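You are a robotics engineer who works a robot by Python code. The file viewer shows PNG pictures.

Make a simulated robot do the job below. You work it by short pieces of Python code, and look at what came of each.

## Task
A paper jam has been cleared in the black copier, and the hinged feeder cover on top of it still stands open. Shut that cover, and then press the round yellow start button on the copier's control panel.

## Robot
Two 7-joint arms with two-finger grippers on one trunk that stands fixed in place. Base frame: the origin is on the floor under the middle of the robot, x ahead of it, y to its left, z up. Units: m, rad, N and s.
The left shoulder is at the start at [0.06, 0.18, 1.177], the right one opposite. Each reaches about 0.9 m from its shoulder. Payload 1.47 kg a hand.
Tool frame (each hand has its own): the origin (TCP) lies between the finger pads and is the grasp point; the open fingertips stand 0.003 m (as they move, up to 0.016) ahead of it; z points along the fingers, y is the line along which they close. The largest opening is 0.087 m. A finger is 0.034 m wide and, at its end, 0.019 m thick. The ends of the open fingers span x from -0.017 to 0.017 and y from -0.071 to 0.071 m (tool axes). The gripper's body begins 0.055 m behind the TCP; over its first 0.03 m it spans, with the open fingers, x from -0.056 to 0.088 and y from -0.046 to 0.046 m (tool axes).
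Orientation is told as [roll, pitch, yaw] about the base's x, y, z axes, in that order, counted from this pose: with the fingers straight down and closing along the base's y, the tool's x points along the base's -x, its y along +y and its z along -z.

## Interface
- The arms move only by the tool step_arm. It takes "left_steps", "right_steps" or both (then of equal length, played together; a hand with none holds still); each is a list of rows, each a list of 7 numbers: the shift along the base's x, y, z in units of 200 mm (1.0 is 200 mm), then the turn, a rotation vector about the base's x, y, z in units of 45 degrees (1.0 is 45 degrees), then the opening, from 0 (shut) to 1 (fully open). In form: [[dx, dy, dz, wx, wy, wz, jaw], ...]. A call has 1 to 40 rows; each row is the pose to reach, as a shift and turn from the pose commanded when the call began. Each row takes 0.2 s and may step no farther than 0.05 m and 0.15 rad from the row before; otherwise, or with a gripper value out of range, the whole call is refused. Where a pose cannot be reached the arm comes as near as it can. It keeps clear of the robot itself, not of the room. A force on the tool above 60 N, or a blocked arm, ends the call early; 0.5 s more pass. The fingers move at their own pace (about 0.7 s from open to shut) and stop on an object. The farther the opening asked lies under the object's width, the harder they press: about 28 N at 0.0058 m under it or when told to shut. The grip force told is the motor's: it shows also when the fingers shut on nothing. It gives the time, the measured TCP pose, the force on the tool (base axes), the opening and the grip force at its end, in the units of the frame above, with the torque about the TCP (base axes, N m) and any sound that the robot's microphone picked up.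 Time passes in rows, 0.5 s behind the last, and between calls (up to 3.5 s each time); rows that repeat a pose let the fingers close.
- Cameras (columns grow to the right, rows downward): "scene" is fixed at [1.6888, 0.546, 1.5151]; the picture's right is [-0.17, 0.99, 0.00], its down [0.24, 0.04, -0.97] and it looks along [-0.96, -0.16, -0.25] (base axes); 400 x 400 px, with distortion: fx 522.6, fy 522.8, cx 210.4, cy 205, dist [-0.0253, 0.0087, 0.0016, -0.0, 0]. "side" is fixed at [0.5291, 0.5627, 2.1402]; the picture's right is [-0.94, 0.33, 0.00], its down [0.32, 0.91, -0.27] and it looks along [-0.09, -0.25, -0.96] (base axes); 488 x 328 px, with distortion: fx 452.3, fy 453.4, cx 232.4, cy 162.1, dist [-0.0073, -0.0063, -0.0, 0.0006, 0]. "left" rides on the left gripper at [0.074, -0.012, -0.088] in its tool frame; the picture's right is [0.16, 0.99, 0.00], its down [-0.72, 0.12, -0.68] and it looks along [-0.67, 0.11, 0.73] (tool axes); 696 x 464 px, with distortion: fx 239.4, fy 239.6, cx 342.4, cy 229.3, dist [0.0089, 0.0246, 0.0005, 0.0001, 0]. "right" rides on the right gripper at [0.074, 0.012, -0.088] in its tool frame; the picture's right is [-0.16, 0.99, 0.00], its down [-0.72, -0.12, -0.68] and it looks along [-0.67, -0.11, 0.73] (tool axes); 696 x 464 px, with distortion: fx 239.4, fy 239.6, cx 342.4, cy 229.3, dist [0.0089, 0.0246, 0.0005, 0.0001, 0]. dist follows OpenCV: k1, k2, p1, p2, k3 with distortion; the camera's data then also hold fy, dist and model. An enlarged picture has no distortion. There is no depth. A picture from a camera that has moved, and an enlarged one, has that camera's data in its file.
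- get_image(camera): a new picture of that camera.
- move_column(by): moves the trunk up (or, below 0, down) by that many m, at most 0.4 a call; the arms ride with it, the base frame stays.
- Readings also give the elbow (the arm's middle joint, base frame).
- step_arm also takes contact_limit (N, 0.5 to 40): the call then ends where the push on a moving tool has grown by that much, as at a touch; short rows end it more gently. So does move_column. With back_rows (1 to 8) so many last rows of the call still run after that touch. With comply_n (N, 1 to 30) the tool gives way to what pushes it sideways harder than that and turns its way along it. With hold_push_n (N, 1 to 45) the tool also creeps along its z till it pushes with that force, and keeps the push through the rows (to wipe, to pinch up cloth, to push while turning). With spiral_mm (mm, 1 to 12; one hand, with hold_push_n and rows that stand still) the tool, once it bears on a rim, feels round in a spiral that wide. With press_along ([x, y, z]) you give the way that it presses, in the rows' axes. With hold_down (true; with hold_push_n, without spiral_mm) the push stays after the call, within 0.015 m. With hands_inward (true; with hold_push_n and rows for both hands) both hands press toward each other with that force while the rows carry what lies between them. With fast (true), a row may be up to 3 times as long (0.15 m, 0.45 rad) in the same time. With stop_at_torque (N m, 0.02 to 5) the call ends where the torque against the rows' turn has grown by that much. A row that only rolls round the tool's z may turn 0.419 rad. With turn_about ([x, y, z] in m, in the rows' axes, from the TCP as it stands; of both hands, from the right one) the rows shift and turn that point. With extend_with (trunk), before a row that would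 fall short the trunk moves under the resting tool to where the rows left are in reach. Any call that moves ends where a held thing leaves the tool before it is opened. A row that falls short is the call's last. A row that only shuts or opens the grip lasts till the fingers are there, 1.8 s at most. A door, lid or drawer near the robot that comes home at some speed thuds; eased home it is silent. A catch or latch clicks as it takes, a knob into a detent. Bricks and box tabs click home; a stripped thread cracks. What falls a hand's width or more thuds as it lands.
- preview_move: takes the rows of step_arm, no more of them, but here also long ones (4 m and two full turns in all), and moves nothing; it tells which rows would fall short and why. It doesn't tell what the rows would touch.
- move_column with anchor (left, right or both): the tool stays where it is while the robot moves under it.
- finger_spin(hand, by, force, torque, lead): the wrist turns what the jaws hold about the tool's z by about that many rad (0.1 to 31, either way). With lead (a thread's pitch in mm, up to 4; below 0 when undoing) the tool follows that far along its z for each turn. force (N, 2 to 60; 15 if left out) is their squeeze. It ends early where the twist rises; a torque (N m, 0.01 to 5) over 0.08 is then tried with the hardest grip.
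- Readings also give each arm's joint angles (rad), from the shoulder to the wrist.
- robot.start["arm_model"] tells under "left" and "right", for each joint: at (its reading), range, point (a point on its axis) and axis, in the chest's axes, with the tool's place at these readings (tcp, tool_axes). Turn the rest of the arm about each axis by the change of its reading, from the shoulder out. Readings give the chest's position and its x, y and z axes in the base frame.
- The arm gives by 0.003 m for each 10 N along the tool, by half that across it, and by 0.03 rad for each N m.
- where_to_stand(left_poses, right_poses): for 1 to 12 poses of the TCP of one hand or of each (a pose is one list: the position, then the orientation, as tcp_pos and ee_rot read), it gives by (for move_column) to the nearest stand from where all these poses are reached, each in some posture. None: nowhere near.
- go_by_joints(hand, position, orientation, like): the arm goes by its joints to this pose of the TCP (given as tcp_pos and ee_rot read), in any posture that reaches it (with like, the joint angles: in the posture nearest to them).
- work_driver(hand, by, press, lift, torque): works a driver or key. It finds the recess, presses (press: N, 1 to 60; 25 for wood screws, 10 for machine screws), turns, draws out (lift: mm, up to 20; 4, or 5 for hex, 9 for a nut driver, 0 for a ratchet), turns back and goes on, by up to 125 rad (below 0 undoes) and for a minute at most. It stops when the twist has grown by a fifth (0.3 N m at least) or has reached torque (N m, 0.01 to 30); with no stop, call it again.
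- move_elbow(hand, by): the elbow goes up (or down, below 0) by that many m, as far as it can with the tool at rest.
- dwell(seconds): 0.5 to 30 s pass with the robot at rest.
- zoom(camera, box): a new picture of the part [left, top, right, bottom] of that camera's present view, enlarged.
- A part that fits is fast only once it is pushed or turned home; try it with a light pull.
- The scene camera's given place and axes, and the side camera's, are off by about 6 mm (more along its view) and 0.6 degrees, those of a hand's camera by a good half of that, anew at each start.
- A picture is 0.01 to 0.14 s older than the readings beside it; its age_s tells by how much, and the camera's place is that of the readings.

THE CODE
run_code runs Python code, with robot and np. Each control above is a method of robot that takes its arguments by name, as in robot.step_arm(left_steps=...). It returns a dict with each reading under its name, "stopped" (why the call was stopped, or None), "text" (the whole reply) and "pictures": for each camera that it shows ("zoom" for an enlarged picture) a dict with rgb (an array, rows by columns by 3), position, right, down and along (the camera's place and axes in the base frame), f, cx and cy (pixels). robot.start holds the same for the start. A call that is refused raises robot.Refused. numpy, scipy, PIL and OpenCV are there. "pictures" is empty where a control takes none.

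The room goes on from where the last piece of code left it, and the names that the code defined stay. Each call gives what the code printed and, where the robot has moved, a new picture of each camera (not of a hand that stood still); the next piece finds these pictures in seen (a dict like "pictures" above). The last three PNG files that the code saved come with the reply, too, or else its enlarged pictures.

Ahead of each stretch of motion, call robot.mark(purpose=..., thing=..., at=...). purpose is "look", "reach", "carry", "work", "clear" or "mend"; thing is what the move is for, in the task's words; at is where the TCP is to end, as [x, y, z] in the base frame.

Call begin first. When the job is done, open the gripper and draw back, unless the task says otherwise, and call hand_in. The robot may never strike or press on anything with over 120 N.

Request:
begin()

```text
The code runs in /workdir/runs/start0.
time: 0.0
left_tcp_pos: [0.3166, 0.3834, 1.4744]
left_ee_rot: [-0.001, 0.0, -0.001]
left_force: [0.2, -0.2, -0.8]
left_wrist_torque: [-0.01, -0.03, 0.01]
left_width: 0.0866
left_finger_force: 0.0
left_joint angles: [0.661, -0.229, 0.398, 1.37, -0.262, 1.878, -0.361]
left_elbow: [0.0292, 0.2623, 1.5286]
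right_tcp_pos: [0.3146, 0.0629, 1.502]
right_ee_rot: [0.002, 0.004, 0.0]
right_force: [-0.5, -0.6, -0.6]
right_wrist_torque: [0.03, -0.03, 0.02]
right_width: 0.0869
right_finger_force: 0.0
right_joint angles: [-0.972, 0.316, 0.052, 1.161, -0.208, 1.96, 0.974]
right_elbow: [0.1427, -0.1793, 1.5354]
trunk travel left (down, up): [-0.176, 0.054]
chest position: [0.0299, -0.0015, 1.1772]
chest axes: [[1.0, -0.0002, 0.0], [0.0002, 1.0, 0.0], [0.0, 0.0, 1.0]]
at 0 s; pictures: scene, right, left, side
```

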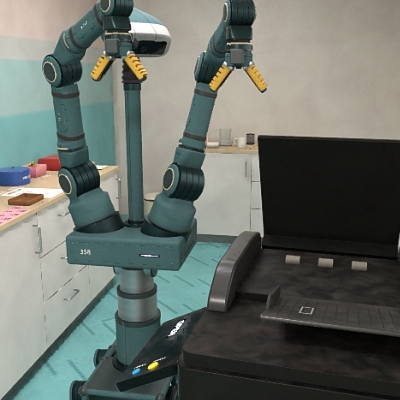

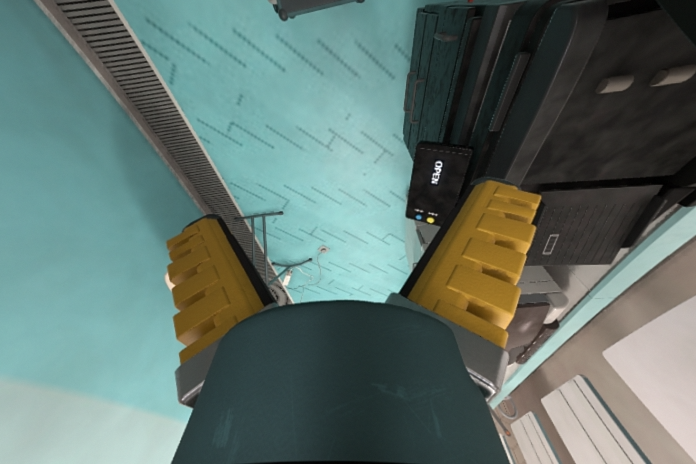

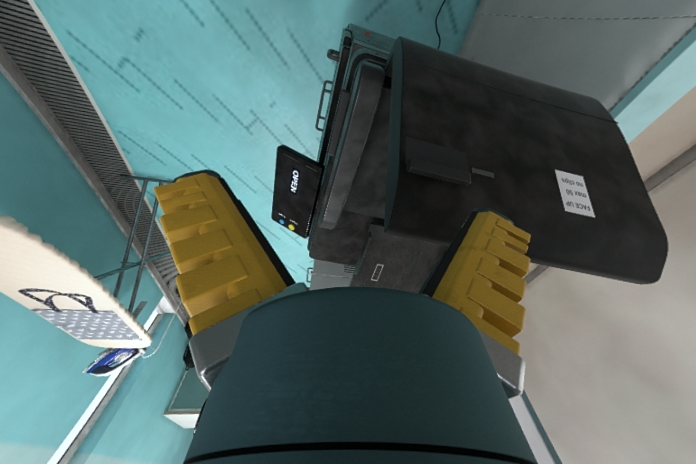

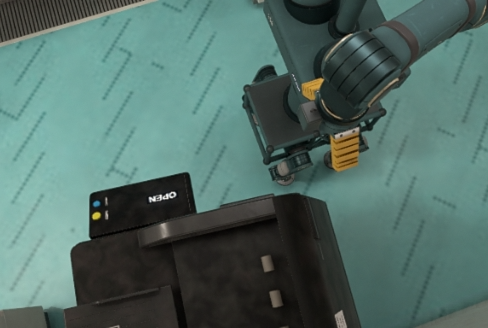

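```python
from PIL import Image
import cv2
S=robot.start
print(S.keys())
for k,p in S['pictures'].items():
    print(k,{a:(b if a!='rgb' else b.shape) for a,b in p.items()})
print(S['arm_model'])
def up(p,name,s=2):
    im=Image.fromarray(p['rgb']); im.resize((im.width*s,im.height*s),Image.LANCZOS).save(name)
up(S['pictures']['scene'],'a.png',3)
up(S['pictures']['side'],'b.png',3)
up(S['pictures']['left'],'c.png',2)
```

```text
dict_keys(['stopped', 'text', 'time', 'left_tcp_pos', 'left_ee_rot', 'left_force', 'left_wrist_torque', 'left_width', 'left_finger_force', 'left_joint angles', 'left_elbow', 'right_tcp_pos', 'right_ee_rot', 'right_force', 'right_wrist_torque', 'right_width', 'right_finger_force', 'right_joint angles', 'right_elbow', 'trunk travel left (down, up)', 'chest position', 'chest axes', 'pictures', 'arm_model'])
scene {'position': array([1.6888, 0.546 , 1.5151]), 'right': array([-0.1678,  0.9858,  0.    ]), 'down': array([ 0.2432,  0.0414, -0.9691]), 'along': array([-0.9554, -0.1626, -0.2467]), 'f': 522.6, 'cx': 210.4, 'cy': 205.0, 'fy': 522.8, 'dist': array([-0.0253,  0.0087,  0.0016, -0.    ,  0.    ]), 'model': 'radial', 'age_s': 0.044, 'rgb': (400, 400, 3)}
right {'position': array([0.242 , 0.077 , 1.5903]), 'right': array([1.579e-01, 9.874e-01, 2.000e-04]), 'down': array([ 0.7263, -0.1163,  0.6776]), 'along': array([ 0.669 , -0.1069, -0.7355]), 'f': 239.4, 'cx': 342.4, 'cy': 229.3, 'fy': 239.6, 'dist': array([0.0089, 0.0246, 0.0005, 0.0001, 0.    ]), 'model': 'radial', 'age_s': 0.024, 'rgb': (464, 696, 3)}
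left {'position': array([0.2416, 0.3706, 1.5628]), 'right': array([-0.1589,  0.9873,  0.    ]), 'down': array([0.724 , 0.1165, 0.6799]), 'along': array([ 0.6713,  0.1081, -0.7333]), 'f': 239.4, 'cx': 342.4, 'cy': 229.3, 'fy': 239.6, 'dist': array([0.0089, 0.0246, 0.0005, 0.0001, 0.    ]), 'model': 'radial', 'age_s': 0.026, 'rgb': (464, 696, 3)}
side {'position': array([0.5291, 0.5627, 2.1402]), 'right': array([-0.9449,  0.3274,  0.    ]), 'down': array([ 0.3156,  0.911 , -0.2655]), 'along': array([-0.0869, -0.2509, -0.9641]), 'f': 452.3, 'cx': 232.4, 'cy': 162.1, 'fy': 453.4, 'dist': array([-0.0073, -0.0063, -0.    ,  0.0006,  0.    ]), 'model': 'radial', 'age_s': 0.024, 'rgb': (328, 488, 3)}
{'left': {'at': [0.66113, -0.22916, 0.39811, 1.36956, -0.26145, 1.87832, -0.36093], 'range': [[-2.25147, 2.25147], [-1.46608, 2.05949], [-2.56563, 2.56563], [0.03491, 2.56563], [-2.86234, 2.86234], [-2.00713, 2.00713], [-3.00197, 3.00197]], 'point': [[0.03, 0.1229, -0.1556], [0.03, 0.1797, 0.0], [0.0104, 0.2019, 0.1051], [0.0003, 0.2649, 0.3546], [0.0825, 0.3063, 0.4217], [0.2862, 0.3832, 0.4909], [0.2862, 0.3832, 0.4209]], 'axis': [[0.0, 0.3429, 0.9394], [-0.614, 0.7415, -0.2707], [0.1793, -0.203, -0.9627], [-0.268, 0.9314, -0.2463], [-0.8917, -0.3366, -0.3027], [-0.3532, 0.9355, 0.0001], [0.0, -0.0001, 1.0]], 'slides': [False, False, False, False, False, False, False], 'tcp': [0.2862, 0.3832, 0.2985], 'tool_axes': [[-1.0, -0.0001, 0.0], [-0.0001, 1.0, 0.0001], [0.0, 0.0001, -1.0]]}, 'right': {'at': [-0.97145, 0.31573, 0.05236, 1.16134, -0.20804, 1.95983, 0.97407], 'range': [[-2.25147, 2.25147], [-1.46608, 2.05949], [-2.56563, 2.56563], [0.03491, 2.56563], [-2.86234, 2.86234], [-2.00713, 2.00713], [-3.00197, 3.00197]], 'point': [[0.03, -0.1229, -0.1556], [0.03, -0.1797, 0.0], [0.0491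, -0.189, 0.1071], [0.1122, -0.178, 0.3566], [0.167, -0.1117, 0.4313], [0.2861, 0.0629, 0.5179], [0.2859, 0.063, 0.4479]], 'axis': [[0.0, 0.3429, -0.9394], [-0.8257, 0.5299, 0.1934], [0.1752, -0.0851, 0.9809], [-0.8526, 0.4851, 0.1943], [0.5214, 0.7645, 0.3791], [-0.8269, 0.5623, 0.0033], [-0.0029, 0.0016, -1.0]], 'slides': [False, False, False, False, False, False, False], 'tcp': [0.2855, 0.0632, 0.3255], 'tool_axes': [[-1.0, 0.0004, 0.0029], [0.0004, 1.0, 0.0016], [-0.0029, 0.0016, -1.0]]}}
at 0 s; pictures: a.png, b.png, c.png
```

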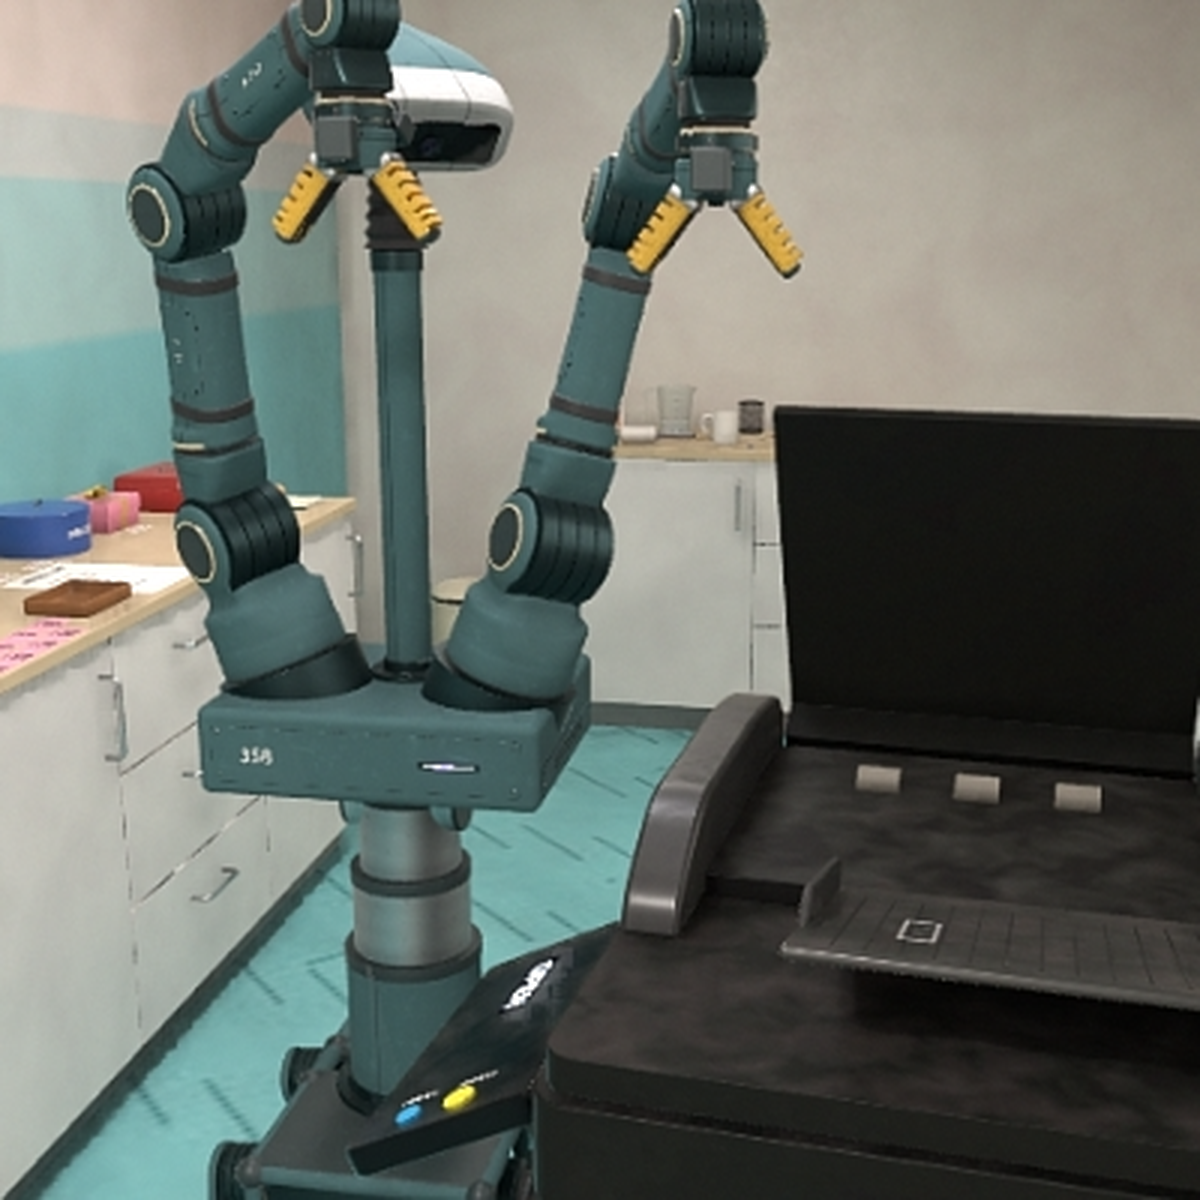

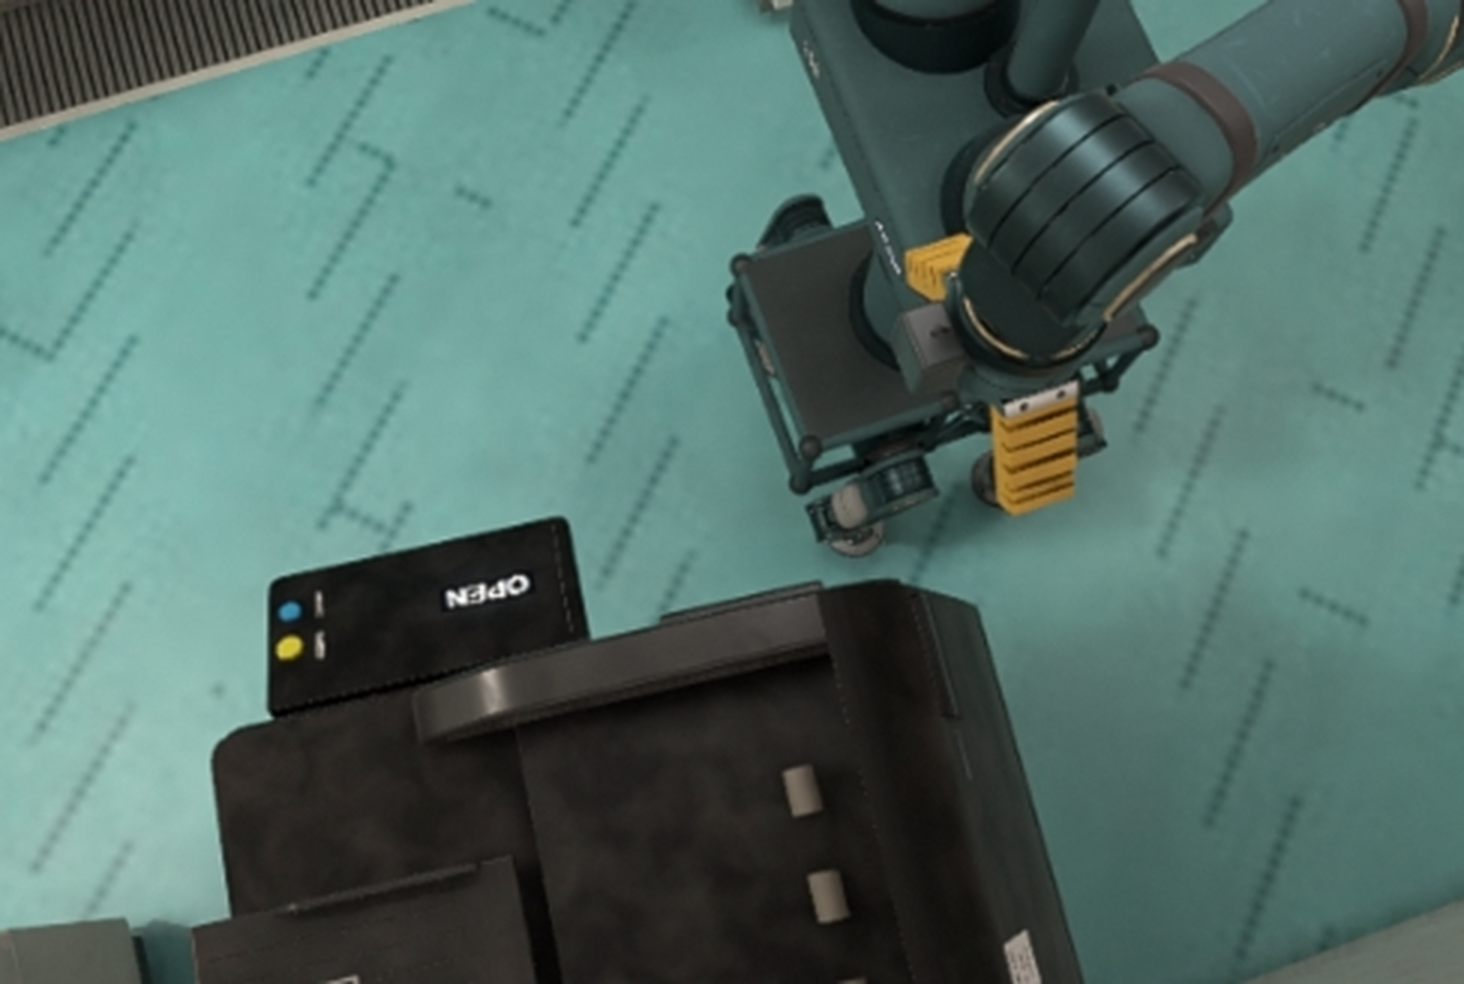

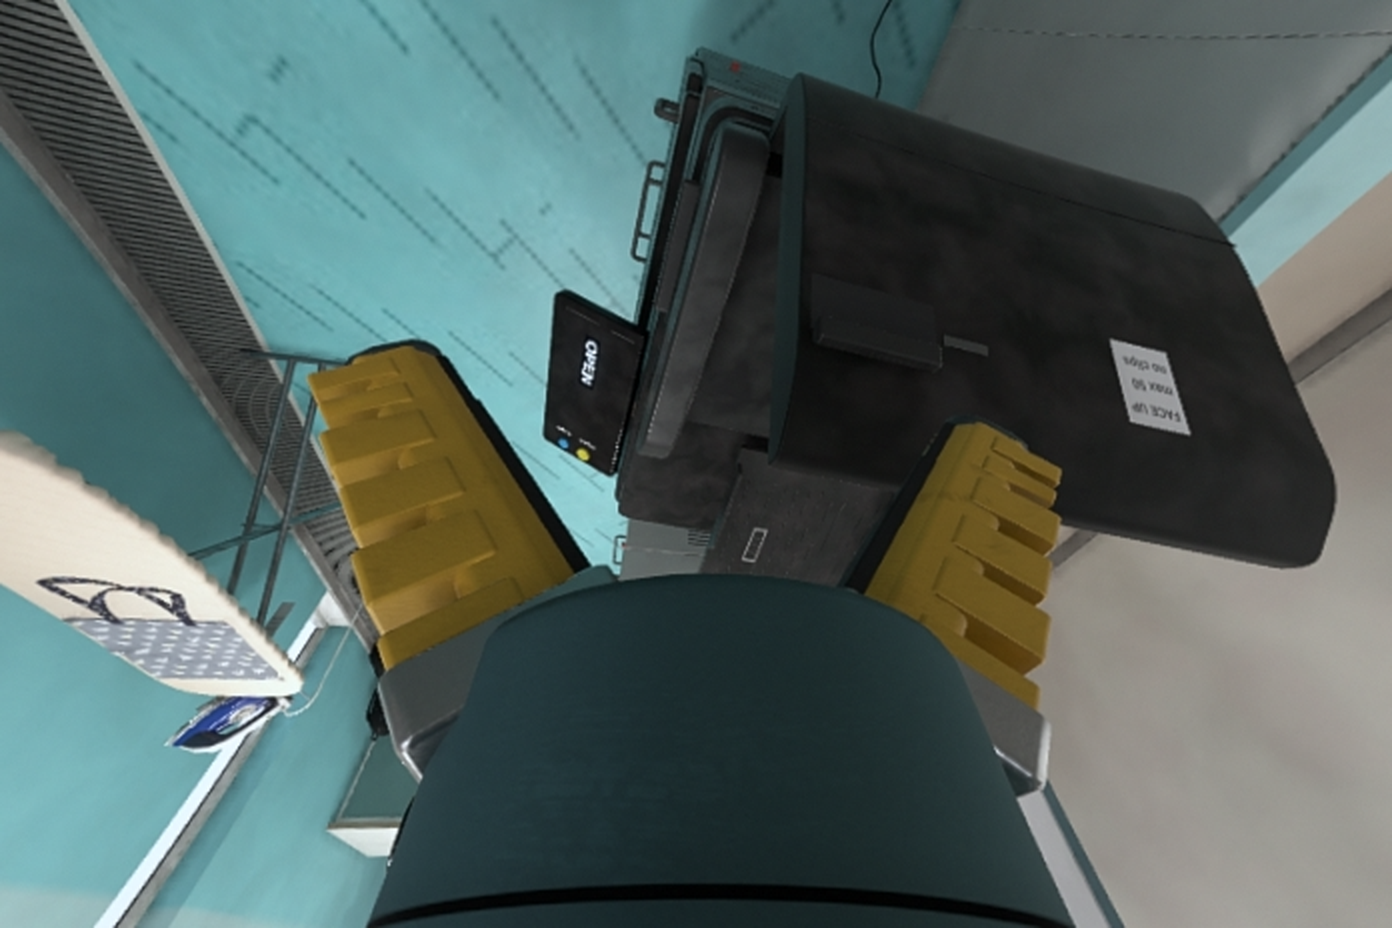

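```python
def enh(rgb,g=0.5):
    return (255*(rgb/255.)**g).astype(np.uint8)
Z={}
def zm(cam,box,name,g=0.55):
    r=robot.zoom(camera=cam,box=box); p=r['pictures']['zoom']; Z[name]=p
    Image.fromarray(enh(p['rgb'],g)).save(name+'.png'); print(name,p['rgb'].shape,p['f'],p['cx'],p['cy'])
    return p
zm('scene',[200,110,400,310],'s1')
zm('side',[230,170,388,328],'d1')
zm('left',[300,0,580,280],'l1')
```

```text
s1 (400, 400, 3) 1041.0 20.5 190.2
d1 (327, 488, 3) 937.8 85.0 -16.4
l1 (460, 696, 3) 402.0 190.2 374.6
at 0 s; pictures: s1.png, d1.png, l1.png
```

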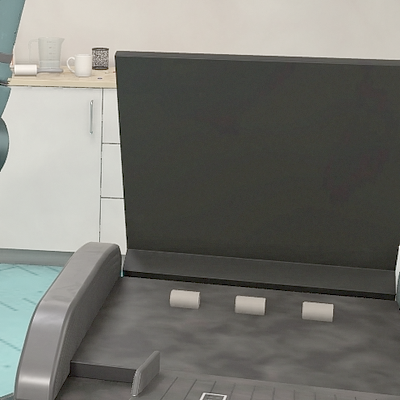

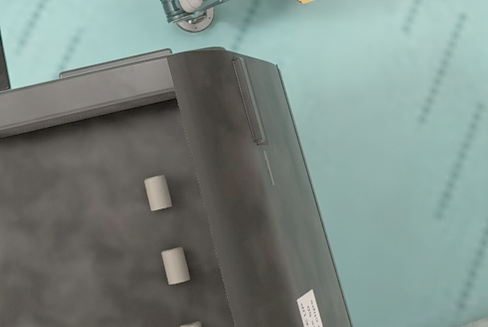

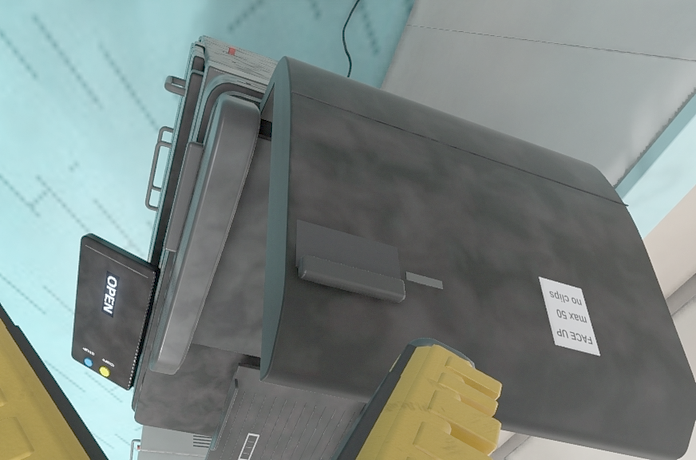

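```python
zm('right',[400,0,696,280],'r1')
zm('left',[340,20,460,140],'l2')
zm('scene',[220,200,300,280],'s2')
```

```text
r1 (460, 696, 3) 402.4 35.9 374.6
l2 (460, 696, 3) 943.6 122.5 809.3
s2 (400, 400, 3) 2610.3 -48.1 25.1
at 0 s; pictures: r1.png, l2.png, s2.png
```

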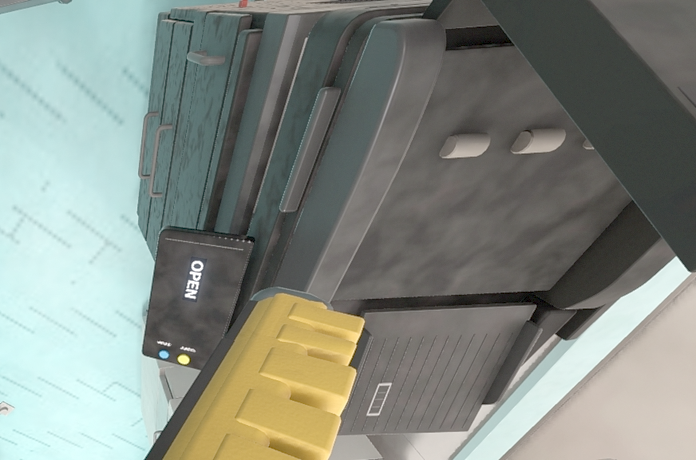

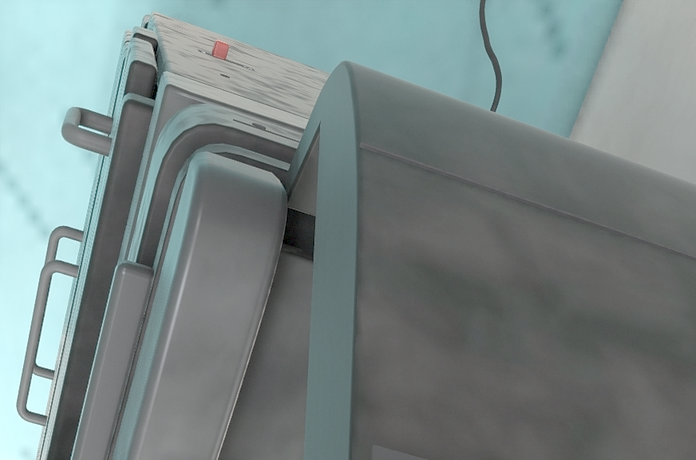

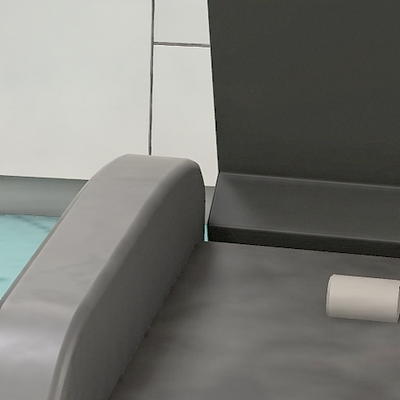

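```python
zm('right',[395,170,475,230],'r3',0.8)
zm('scene',[110,320,190,400],'s3',0.8)
zm('side',[70,175,160,245],'d3',0.8)
```

```text
r3 (460, 696, 3) 1837.6 -360.1 454.1
s3 (400, 400, 3) 2599.2 501.0 -572.0
d3 (327, 488, 3) 2116.9 794.2 -60.4
at 0 s; pictures: r3.png, s3.png, d3.png
```

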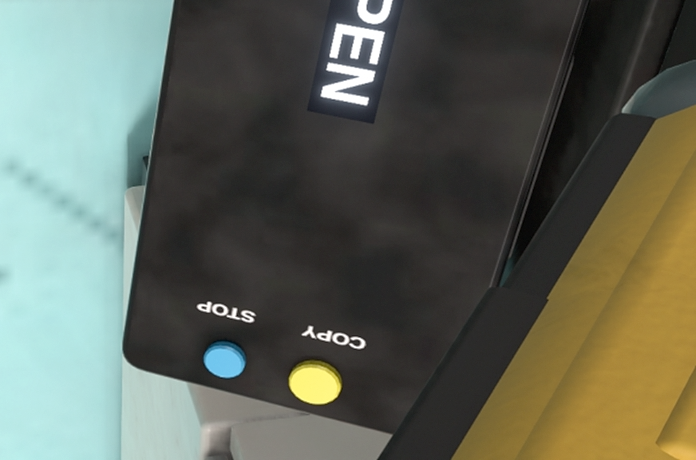

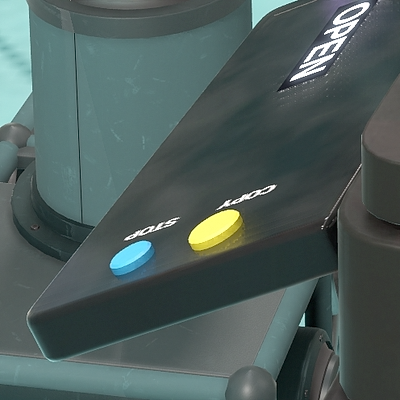

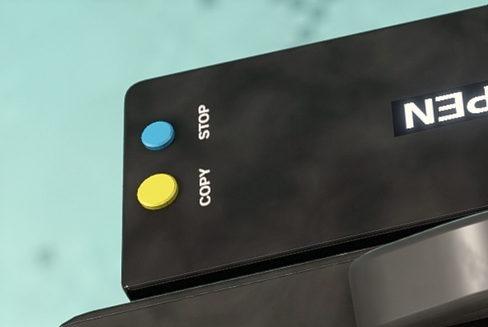

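```python
def ray(p,u,v):
    if 'dist' in p and p.get('dist') is not None and np.any(p['dist']):
        K=np.array([[p['f'],0,p['cx']],[0,p.get('fy',p['f']),p['cy']],[0,0,1]])
        x,y=cv2.undistortPoints(np.array([[[u,v]]],float),K,np.array(p['dist'],float))[0,0]
    else:
        x=(u-p['cx'])/p['f'];y=(v-p['cy'])/p.get('fy',p['f'])
    d=np.array(p['along'])+x*np.array(p['right'])+y*np.array(p['down'])
    return np.array(p['position']),d/np.linalg.norm(d)
def tri(*obs):
    A=np.zeros((3,3));b=np.zeros(3);rs=[]
    for p,u,v in obs:
        o,d=ray(p,u,v);M=np.eye(3)-np.outer(d,d);A+=M;b+=M@o;rs.append((o,M))
    X=np.linalg.solve(A,b)
    return X,[round(float(np.linalg.norm(M@(X-o))),4) for o,M in rs]
def proj(p,X):
    d=np.array(X)-p['position'];c=np.array([d@p['right'],d@p['down'],d@p['along']])
    x,y=c[0]/c[2],c[1]/c[2]
    if 'dist' in p and p.get('dist') is not None:
        k1,k2,p1,p2,k3=p['dist'];r2=x*x+y*y;s=1+k1*r2+k2*r2*r2
        x,y=x*s+2*p1*x*y+p2*(r2+2*x*x),y*s+p1*(r2+2*y*y)+2*p2*x*y
    return np.array([p['cx']+p['f']*x,p['cy']+p.get('fy',p['f'])*y])
np.set_printoptions(precision=4,suppress=True)
print({k:v for k,v in Z['r3'].items() if k!='rgb'})
print('yellow',tri((Z['r3'],315,383),(Z['s3'],216,227),(Z['d3'],156,190),(Z['l1'],104,371)))
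print('blue',tri((Z['r3'],224,360),(Z['s3'],131,255),(Z['d3'],156,134),(Z['l1'],88,362)))
print('roller1',tri((Z['s1'],185,298),(Z['d1'],158,192),(Z['r1'],466,145)))
print('roller2',tri((Z['s1'],250,305),(Z['d1'],175,265),(Z['r1'],540,140)))
zm('left',[340,160,460,280],'l3')
zm('scene',[240,115,320,195],'s4')
zm('side',[260,180,340,260],'d4')
```

```text
{'position': array([0.242 , 0.077 , 1.5903]), 'right': array([0.1579, 0.9874, 0.0002]), 'down': array([ 0.7263, -0.1163,  0.6776]), 'along': array([ 0.669 , -0.1069, -0.7355]), 'f': 1837.6, 'cx': -360.1, 'cy': 454.1, 'age_s': 0.024}
yellow (array([0.8099, 0.2841, 0.9647]), [0.0072, 0.004, 0.0075, 0.0027])
blue (array([0.8066, 0.2485, 0.9465]), [0.007, 0.0041, 0.0077, 0.0028])
roller1 (array([0.4371, 0.5428, 1.0663]), [0.0049, 0.005, 0.0062])
roller2 (array([0.4457, 0.6226, 1.0657]), [0.0054, 0.0049, 0.0071])
l3 (460, 696, 3) 918.8 127.7 265.4
s4 (400, 400, 3) 2604.8 -147.5 449.7
d4 (327, 488, 3) 1854.6 -33.2 -73.2
at 0 s; pictures: l3.png, s4.png, d4.png
```

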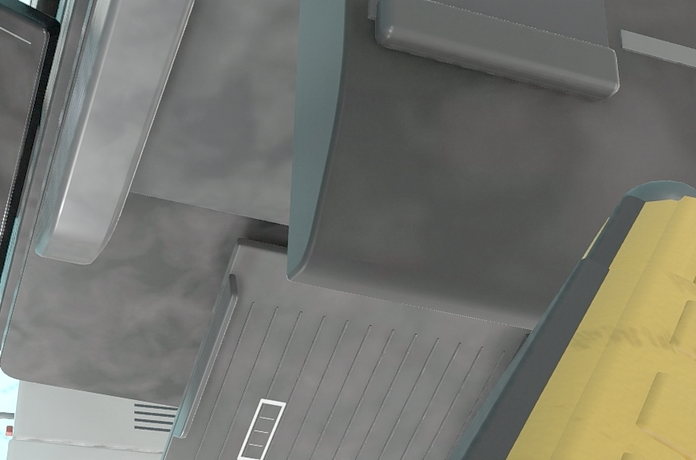

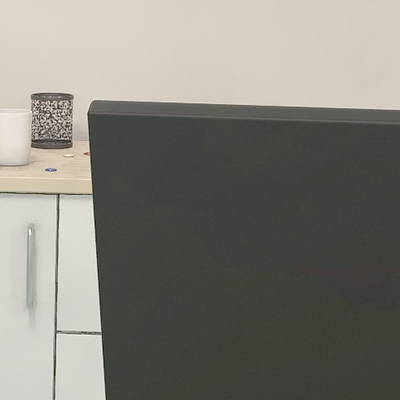

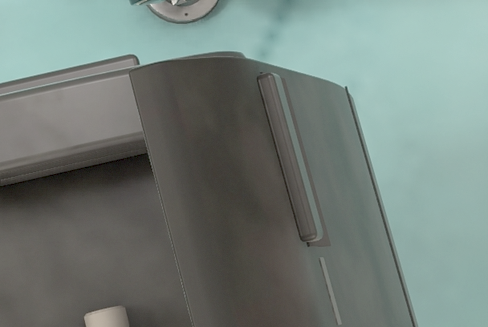

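```python
P=S['pictures']
top,_=tri((Z['l3'],289,278),(Z['s4'],88,112),(Z['d4'],130,70));print('top corner',top,_, proj(P['right'],top),proj(Z['r1'],top))
print('handle far top',tri((Z['l3'],612,95),(Z['d4'],305,240)))
print('handle near top',tri((Z['l3'],383,45),(Z['d4'],262,76)))
print('strip near',tri((Z['l3'],622,40),(Z['d4'],321,258)))
print('label corner',tri((Z['l1'],555,346),(Z['d1'],297,299)),tri((Z['l1'],539,277),(Z['d1'],312,290)))
print('seam near',tri((Z['l2'],360,146),(Z['d4'],347,88)))
print('inner corner',tri((Z['l2'],321,122),(Z['s2'],219,171)))
zm('right',[590,0,696,80],'r4')
zm('right',[600,130,696,230],'r5')
zm('left',[560,80,696,300],'l4')
```

```text
top corner [0.4166 0.4455 1.3645] [0.0035, 0.0031, 0.0032] [803.4416 148.2004] [682.5754 260.4785]
handle far top (array([0.3637, 0.5332, 1.332 ]), [0.0006, 0.0006])
handle near top (array([0.3562, 0.4603, 1.3362]), [0.0, 0.0])
strip near (array([0.356 , 0.5417, 1.3106]), [0.0, 0.0])
label corner (array([0.3805, 0.6617, 1.3344]), [0.0001, 0.0001]) (array([0.3547, 0.6661, 1.2791]), [0.0003, 0.0003])
seam near (array([0.2809, 0.4597, 1.1712]), [0.0004, 0.0004])
inner corner (array([0.2856, 0.4606, 1.0752]), [0.0016, 0.0016])
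r4 (460, 696, 3) 1407.8 -1250.6 1243.5
r5 (460, 696, 3) 1152.8 -1020.5 457.0
l4 (460, 696, 3) 518.6 -154.9 310.8
at 0 s; pictures: r4.png, r5.png, l4.png
```

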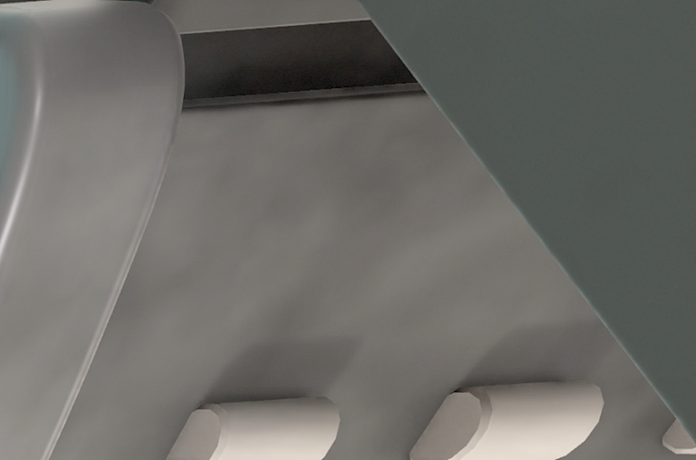

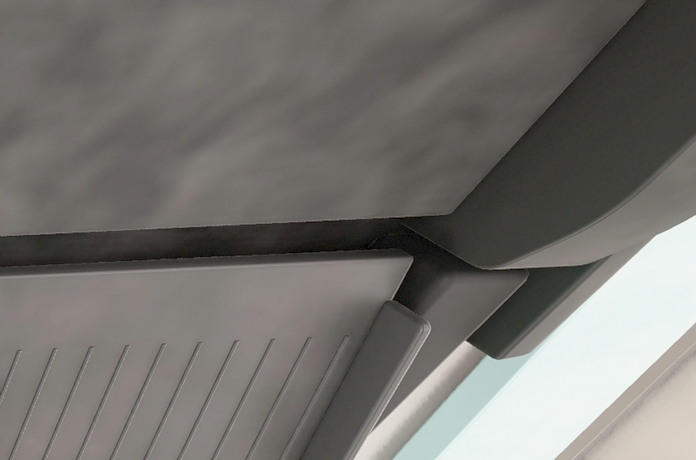

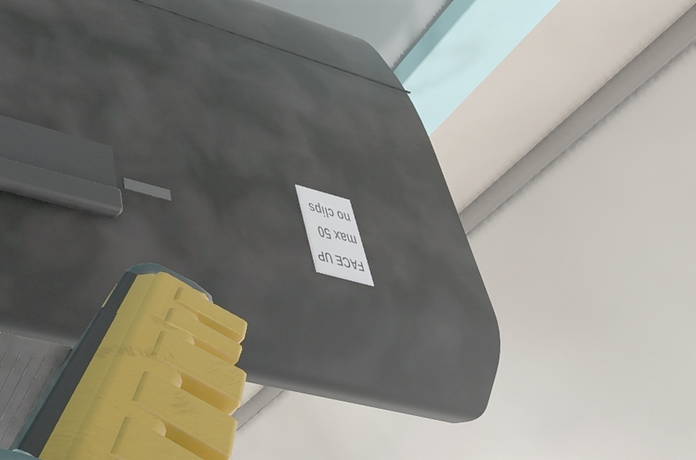

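```python
zm('right',[500,0,696,60],'r6')
zm('right',[600,0,696,200],'r7')
zm('scene',[200,220,300,320],'s5')
```

```text
r6 (460, 696, 3) 1021.5 -641.9 1017.2
r7 (460, 696, 3) 599.6 -287.7 526.8
s5 (400, 400, 3) 2089.1 41.4 -60.1
at 0 s; pictures: r6.png, r7.png, s5.png
```

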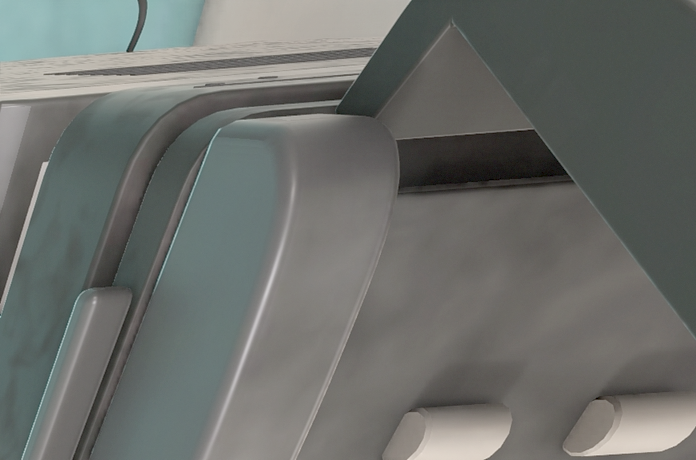

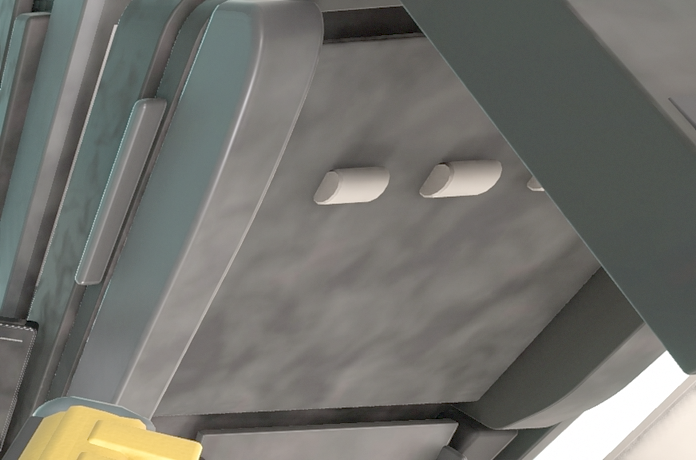

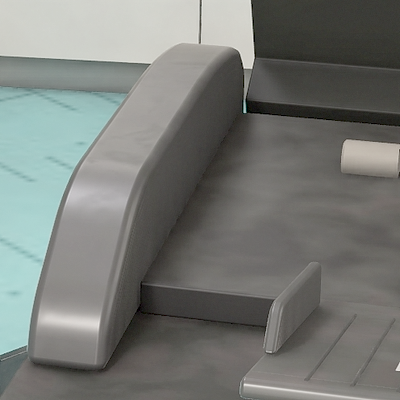

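```python
from scipy.spatial.transform import Rotation as R
from scipy.optimize import least_squares
camof=lambda n:{'s':0,'d':1,'l':2,'r':3}[n[0]]
obs={'yellow':[('r3',315,383),('s3',216,227),('d3',156,190),('l1',104,371)],
'blue':[('r3',224,360),('s3',131,255),('d3',156,134),('l1',88,362)],
'roller1':[('s1',185,298),('d1',158,192),('r7',352,185)],
'roller2':[('s1',250,305),('d1',175,265),('r7',461,178)],
'top':[('l3',289,278),('s4',88,112),('d4',130,70),('r7',687,374)],
'inner':[('l2',321,122),('s2',219,171),('r6',453,22)],
'seam':[('l2',360,146),('d4',347,88)],
'lab1':[('l1',555,346),('d1',297,299)],'lab2':[('l1',539,277),('d1',312,290)]}
names=list(obs)
def adj(p,c):
    q=dict(p);Rm=R.from_rotvec(c[3:]).as_matrix();q['position']=p['position']+c[:3]
    for k in('right','down','along'):q[k]=Rm@p[k]
    return q
sig=np.array([[.006]*3+[.0105]*3]*2+[[.0035]*3+[.006]*3]*2)
def res(x):
    C=x[:24].reshape(4,6);X=x[24:].reshape(-1,3);r=list((C/sig).ravel())
    for n,Xi in zip(names,X):
        for z,u,v in obs[n]:
            r+=list((proj(adj(Z[z],C[camof(z)]),Xi)-[u,v])/(3 if 'roller' in n else 1.5))
    return np.array(r)
x0=np.r_[np.zeros(24),np.concatenate([tri(*[(Z[z],u,v) for z,u,v in obs[n]])[0] for n in names])]
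sol=least_squares(res,x0);C=sol.x[:24].reshape(4,6);X=dict(zip(names,sol.x[24:].reshape(-1,3)))
print(C,sol.cost);print(X)
A=lambda z:adj(Z[z],C[camof(z)])
def onplane(p,u,v,n,x0):
    o,d=ray(p,u,v);return o+d*((x0-o)@n)/(d@n)
# yaw from horizontal lines
zh=np.array([0,0,1.])
for z,a,b in [('l2',(360,146),(695,257)),('d4',(130,70),(190,326)),('d1',(167,56),(234,326)),('l1',(290,92),(627,204)),('r6',(400,141),(533,129)),('l3',(289,278),(532,330)),('r7',(160,415),(470,402))]:
    p1=onplane(A(z),*a,zh,np.array([0,0,1.1]));p2=onplane(A(z),*b,zh,np.array([0,0,1.1]));d=p2-p1;print(z,np.degrees(np.arctan2(d[0],d[1])))
```

```text
[[ 0.      0.0009  0.0011  0.0044  0.0044  0.0005]
 [ 0.0037  0.0008 -0.003   0.004   0.0003  0.0095]
 [ 0.0011 -0.0002  0.0007  0.0013 -0.003  -0.0003]
 [-0.0024 -0.0003 -0.     -0.0033  0.0002 -0.0016]] 2.903265178903225
{'yellow': array([0.8116, 0.2868, 0.9663]), 'blue': array([0.8081, 0.251 , 0.9479]), 'roller1': array([0.437 , 0.5442, 1.0686]), 'roller2': array([0.4452, 0.624 , 1.0684]), 'top': array([0.4201, 0.4471, 1.3683]), 'inner': array([0.2875, 0.4613, 1.0828]), 'seam': array([0.2843, 0.4616, 1.164 ]), 'lab1': array([0.3835, 0.664 , 1.3341]), 'lab2': array([0.3576, 0.6684, 1.2785])}
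l2 5.528056392504313
d4 6.817270690074002
d1 6.065873770352541
l1 5.576861611386971
r6 5.046500031233304
l3 6.889152909640264
r7 6.202964365511143
at 0 s; pictures: none, as the robot has not moved
```

```python
yaw=np.radians(6.0);U=np.array([np.cos(yaw),-np.sin(yaw),0]);V=np.array([np.sin(yaw),np.cos(yaw),0])
uvz=lambda p:np.array([p@U,p@V,p[2]])
for n in X:print(n,uvz(X[n]))
x0p=X['top']
def side(z,pts,lab):
    print(lab)
    for u,v in pts:print('  ',z,(u,v),uvz(onplane(A(z),u,v,V,x0p)))
side('r6',[(453,22),(377,116),(337,110),(412,0),(695,338),(690,0)],'r6 outline')
side('r7',[(403,0),(687,374),(567,0),(695,148)],'r7')
side('s2',[(219,171),(208,224),(208,241)],'s2')
side('s4',[(88,112),(92,100)],'s4')
side('l2',[(321,122),(346,61),(335,70),(355,85),(360,146),(357,300),(349,459),(303,459),(288,180)],'l2')
side('l3',[(345,0),(341,80),(330,150),(315,220),(302,268),(294,279),(288,277)],'l3')
print('bed corner',tri((A('s5'),142,283),(A('l3'),131,192)))
for zb in (1.05,1.055,1.06):
    print(zb,[uvz(onplane(A(z),u,v,zh,np.array([0,0,zb]))) for z,u,v in [('s5',142,283),('l3',131,192),('r7',160,415),('r7',470,402),('r6',400,193),('s2',208,241)]])
```

```text
yellow [0.7772 0.3701 0.9663]
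blue [0.7775 0.3341 0.9479]
roller1 [0.3777 0.5869 1.0686]
roller2 [0.3775 0.6671 1.0684]
top [0.3711 0.4885 1.3683]
inner [0.2377 0.4888 1.0828]
seam [0.2345 0.4888 1.164 ]
lab1 [0.312  0.7004 1.3341]
lab2 [0.2857 0.7021 1.2785]
r6 outline
   r6 (453, 22) [0.2377 0.4885 1.083 ]
   r6 (377, 116) [0.2631 0.4885 1.0676]
   r6 (337, 110) [0.2618 0.4885 1.0447]
   r6 (412, 0) [0.2312 0.4885 1.0582]
   r6 (695, 338) [0.3084 0.4885 1.2337]
   r6 (690, 0) [0.2355 0.4885 1.1691]
r7
   r7 (403, 0) [0.2625 0.4885 1.1387]
   r7 (687, 374) [0.3711 0.4885 1.3683]
   r7 (567, 0) [0.2604 0.4885 1.2254]
   r7 (695, 148) [0.3027 0.4885 1.3111]
s2
   s2 (219, 171) [0.236  0.4885 1.0824]
   s2 (208, 224) [0.267  0.4885 1.0611]
   s2 (208, 241) [0.2653 0.4885 1.0507]
s4
   s4 (88, 112) [0.3711 0.4885 1.3682]
   s4 (92, 100) [0.3613 0.4885 1.3729]
l2
   l2 (321, 122) [0.2375 0.4885 1.0847]
   l2 (346, 61) [0.2163 0.4885 1.0932]
   l2 (335, 70) [0.2206 0.4885 1.0777]
   l2 (355, 85) [0.221  0.4885 1.1237]
   l2 (360, 146) [0.2345 0.4885 1.1648]
   l2 (357, 300) [0.2665 0.4885 1.2336]
   l2 (349, 459) [0.2958 0.4885 1.2888]
   l2 (303, 459) [0.3149 0.4885 1.2446]
   l2 (288, 180) [0.2635 0.4885 1.0549]
l3
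   l3 (345, 0) [0.3085 0.4885 1.3135]
   l3 (341, 80) [0.3212 0.4885 1.3375]
   l3 (330, 150) [0.3349 0.4885 1.3527]
   l3 (315, 220) [0.3504 0.4885 1.3654]
   l3 (302, 268) [0.3626 0.4885 1.3727]
   l3 (294, 279) [0.3682 0.4885 1.3716]
   l3 (288, 277) [0.3714 0.4885 1.3675]
bed corner (array([0.6378, 0.4309, 1.0598]), [0.0056, 0.0056])
1.05 [array([0.5689, 0.4849, 1.05  ]), array([0.5956, 0.5028, 1.05  ]), array([0.5935, 0.547 , 1.05  ]), array([0.5946, 0.8561, 1.05  ]), array([0.2893, 0.5257, 1.05  ]), array([0.2632, 0.4882, 1.05  ])]
1.055 [array([0.5802, 0.4874, 1.055 ]), array([0.5918, 0.5017, 1.055 ]), array([0.5902, 0.5429, 1.055 ]), array([0.5913, 0.8491, 1.055 ]), array([0.2888, 0.5218, 1.055 ]), array([0.2778, 0.4907, 1.055 ])]
1.06 [array([0.5915, 0.4899, 1.06  ]), array([0.5879, 0.5007, 1.06  ]), array([0.5868, 0.5388, 1.06  ]), array([0.5879, 0.8421, 1.06  ]), array([0.2882, 0.5178, 1.06  ]), array([0.2923, 0.4932, 1.06  ])]
at 0 s; pictures: none, as the robot has not moved
```

```python
R0=R.from_matrix(np.diag([-1.,1,-1]))
H=np.array([0.266,1.056]);VP=0.615
def W(u,v,z):return u*U+v*V+z*zh
def ori(phi):return R.from_euler('xyz',[0,-np.radians(phi),-yaw])
def arc(th,a=0.262,extra=0):
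    phi=35*np.clip(th,0,72)/65;d=np.radians(max(th-phi,0));t=np.radians(th)
    b=0.071+0.016*np.cos(d)+0.012*np.sin(d)+extra
    return W(H[0]+a*np.cos(t)-b*np.sin(t),VP,H[1]+a*np.sin(t)+b*np.cos(t)),ori(phi)
cmd=[np.array(S['left_tcp_pos']),R.from_euler('xyz',S['left_ee_rot'])]
def rows(poses,jaw,base=None):
    p0,r0=base or cmd;out=[]
    for i,(p,r) in enumerate(poses):
        j=jaw[i] if hasattr(jaw,'__len__') else jaw
        out.append([*map(float,(p-p0)/0.2),*map(float,(r*r0.inv()).as_rotvec()/(np.pi/4)),float(j)])
    return out
def bez(pts,r0,r1,n):
    out=[];rv=(r1*r0.inv()).as_rotvec()
    for i in range(1,n+1):
        s=i/n;s=s*s*(3-2*s);q=[np.array(p) for p in pts]
        while len(q)>1:q=[(1-s)*a+s*b for a,b in zip(q,q[1:])]
        out.append((q[0],R.from_rotvec(rv*s)*r0))
    return out
pre=arc(71);print(pre[0],uvz(pre[0]))
app=bez([cmd[0],W(0.265,0.58,1.44),pre[0]],cmd[1],pre[1],11)
print(robot.preview_move(left_steps=rows(app+[arc(t) for t in np.linspace(68,-2,20)],0))['text'])
nrm=-np.sin(np.radians(27))*V+np.cos(np.radians(27))*zh
for ph in (0,10,15,20,25,30,40):
    r=R.from_rotvec(U*np.radians(27))*ori(ph)
    print(ph,(r*R0).apply([0,0,1]),robot.where_to_stand(left_poses=[[*map(float,X['yellow']+nrm*h),*map(float,r.as_euler('xyz'))] for h in (0.012,0.06)])['text'])
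zm('scene',[200,40,280,100],'s6',0.8)
zm('side',[310,115,380,180],'d6',0.8)
```

```text
[0.3281 0.5839 1.3333] [0.2653 0.615  1.3333]
every row is in reach
0 [ 0.0475  0.4515 -0.891 ] by: None
10 [ 0.2194  0.4265 -0.8775] by: None
15 [ 0.3032  0.4091 -0.8606] by: None
20 [ 0.3847  0.3885 -0.8373] by: None
25 [ 0.4633  0.365  -0.8075] by: 0.0
30 [ 0.5384  0.3387 -0.7716] by: 0.0
40 [ 0.6756  0.2787 -0.6826] by: 0.0
s6 (400, 400, 3) 2601.9 52.0 874.2
d6 (327, 488, 3) 2284.0 -324.7 237.3
at 0 s; pictures: scene, side, s6.png, d6.png
```

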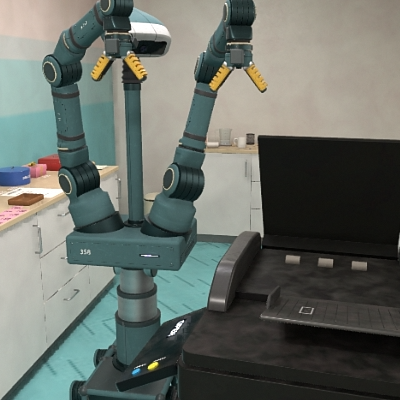

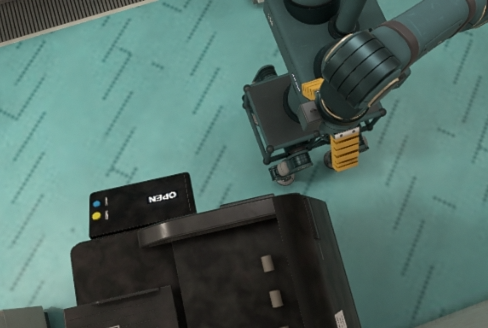

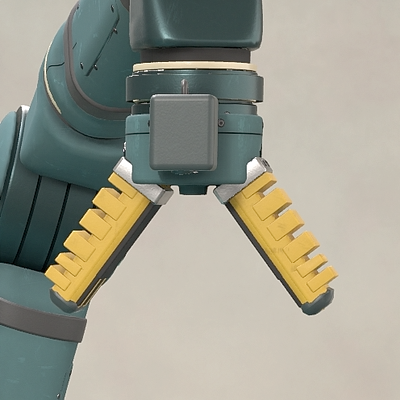

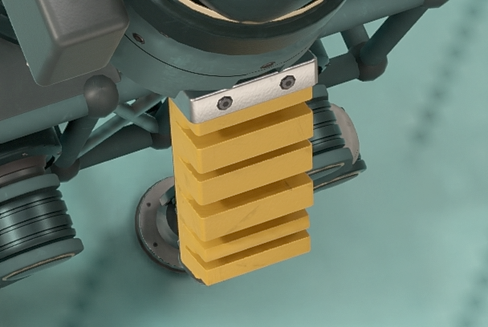

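```python
def go(poses,jaw,**kw):
    global cmd,last
    last=robot.step_arm(left_steps=rows(poses,jaw),**kw)
    if last['stopped']: cmd=[np.array(last['left_tcp_pos']),R.from_euler('xyz',last['left_ee_rot'])]
    else: cmd=list(poses[-1])
    print('\n'.join(l for l in last['text'].split('\n') if not l.startswith(('right','chest a'))))
    print('aim',poses[-1][0],poses[-1][1].as_euler('xyz'),'uvz',uvz(np.array(last['left_tcp_pos'])))
    return last
robot.mark(purpose='reach',thing='feeder cover',at=[float(x) for x in pre[0]])
go(app,[max(0,1-(i+1)/6) for i in range(len(app))])
```

```text
time: 2.6
left_tcp_pos: [0.3292, 0.5835, 1.3341]
left_ee_rot: [-0.002, -0.663, -0.101]
left_force: [-0.6, 0.0, -0.6]
left_wrist_torque: [0.06, -0.01, 0.0]
left_width: 0.0
left_finger_force: 18.1
left_joint angles: [0.719, -0.136, -0.312, 1.611, 0.438, 1.131, -1.342]
left_elbow: [0.0437, 0.3055, 1.5211]
left joints allow a turn about the tool's z of: [1.745, -4.363]
trunk travel left (down, up): [-0.176, 0.054]
chest position: [0.03, -0.0013, 1.1772]
aim [0.3281 0.5839 1.3333] [ 0.     -0.6673 -0.1047] uvz [0.2664 0.6147 1.3341]
at 3 s; pictures: scene, left, side
```

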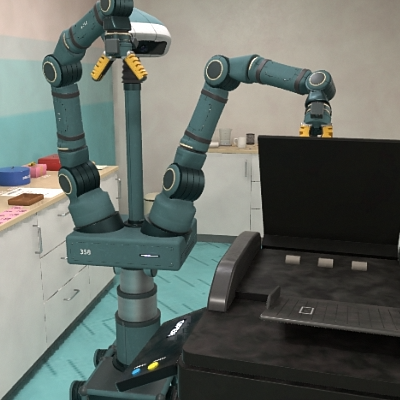

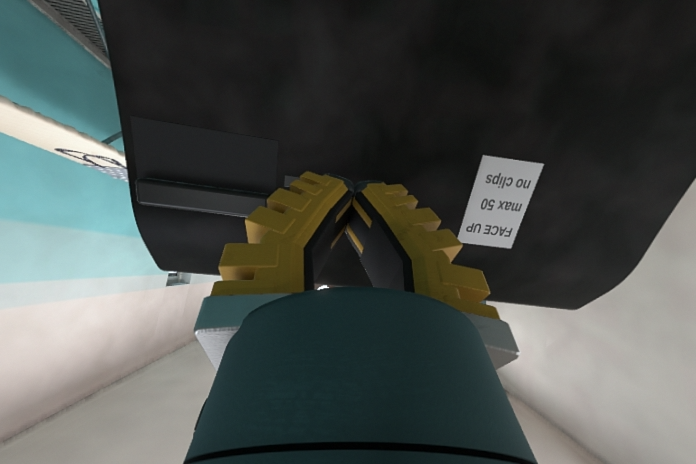

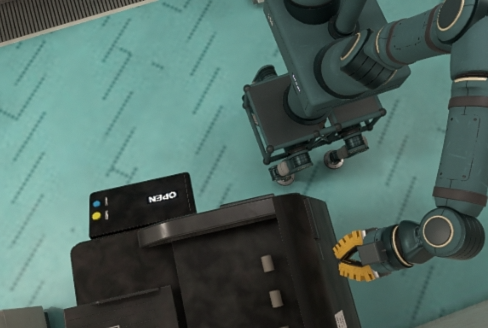

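```python
zm('side',[315,225,385,290],'d7',0.7)
zm('left',[290,140,420,250],'l5',0.6)
zm('left',[440,140,570,260],'l6',0.6)
```

```text
d7 (327, 488, 3) 2281.1 -349.5 -316.8
l5 (460, 696, 3) 1002.4 295.3 372.9
l6 (460, 696, 3) 922.3 -266.2 342.0
at 3 s; pictures: d7.png, l5.png, l6.png
```

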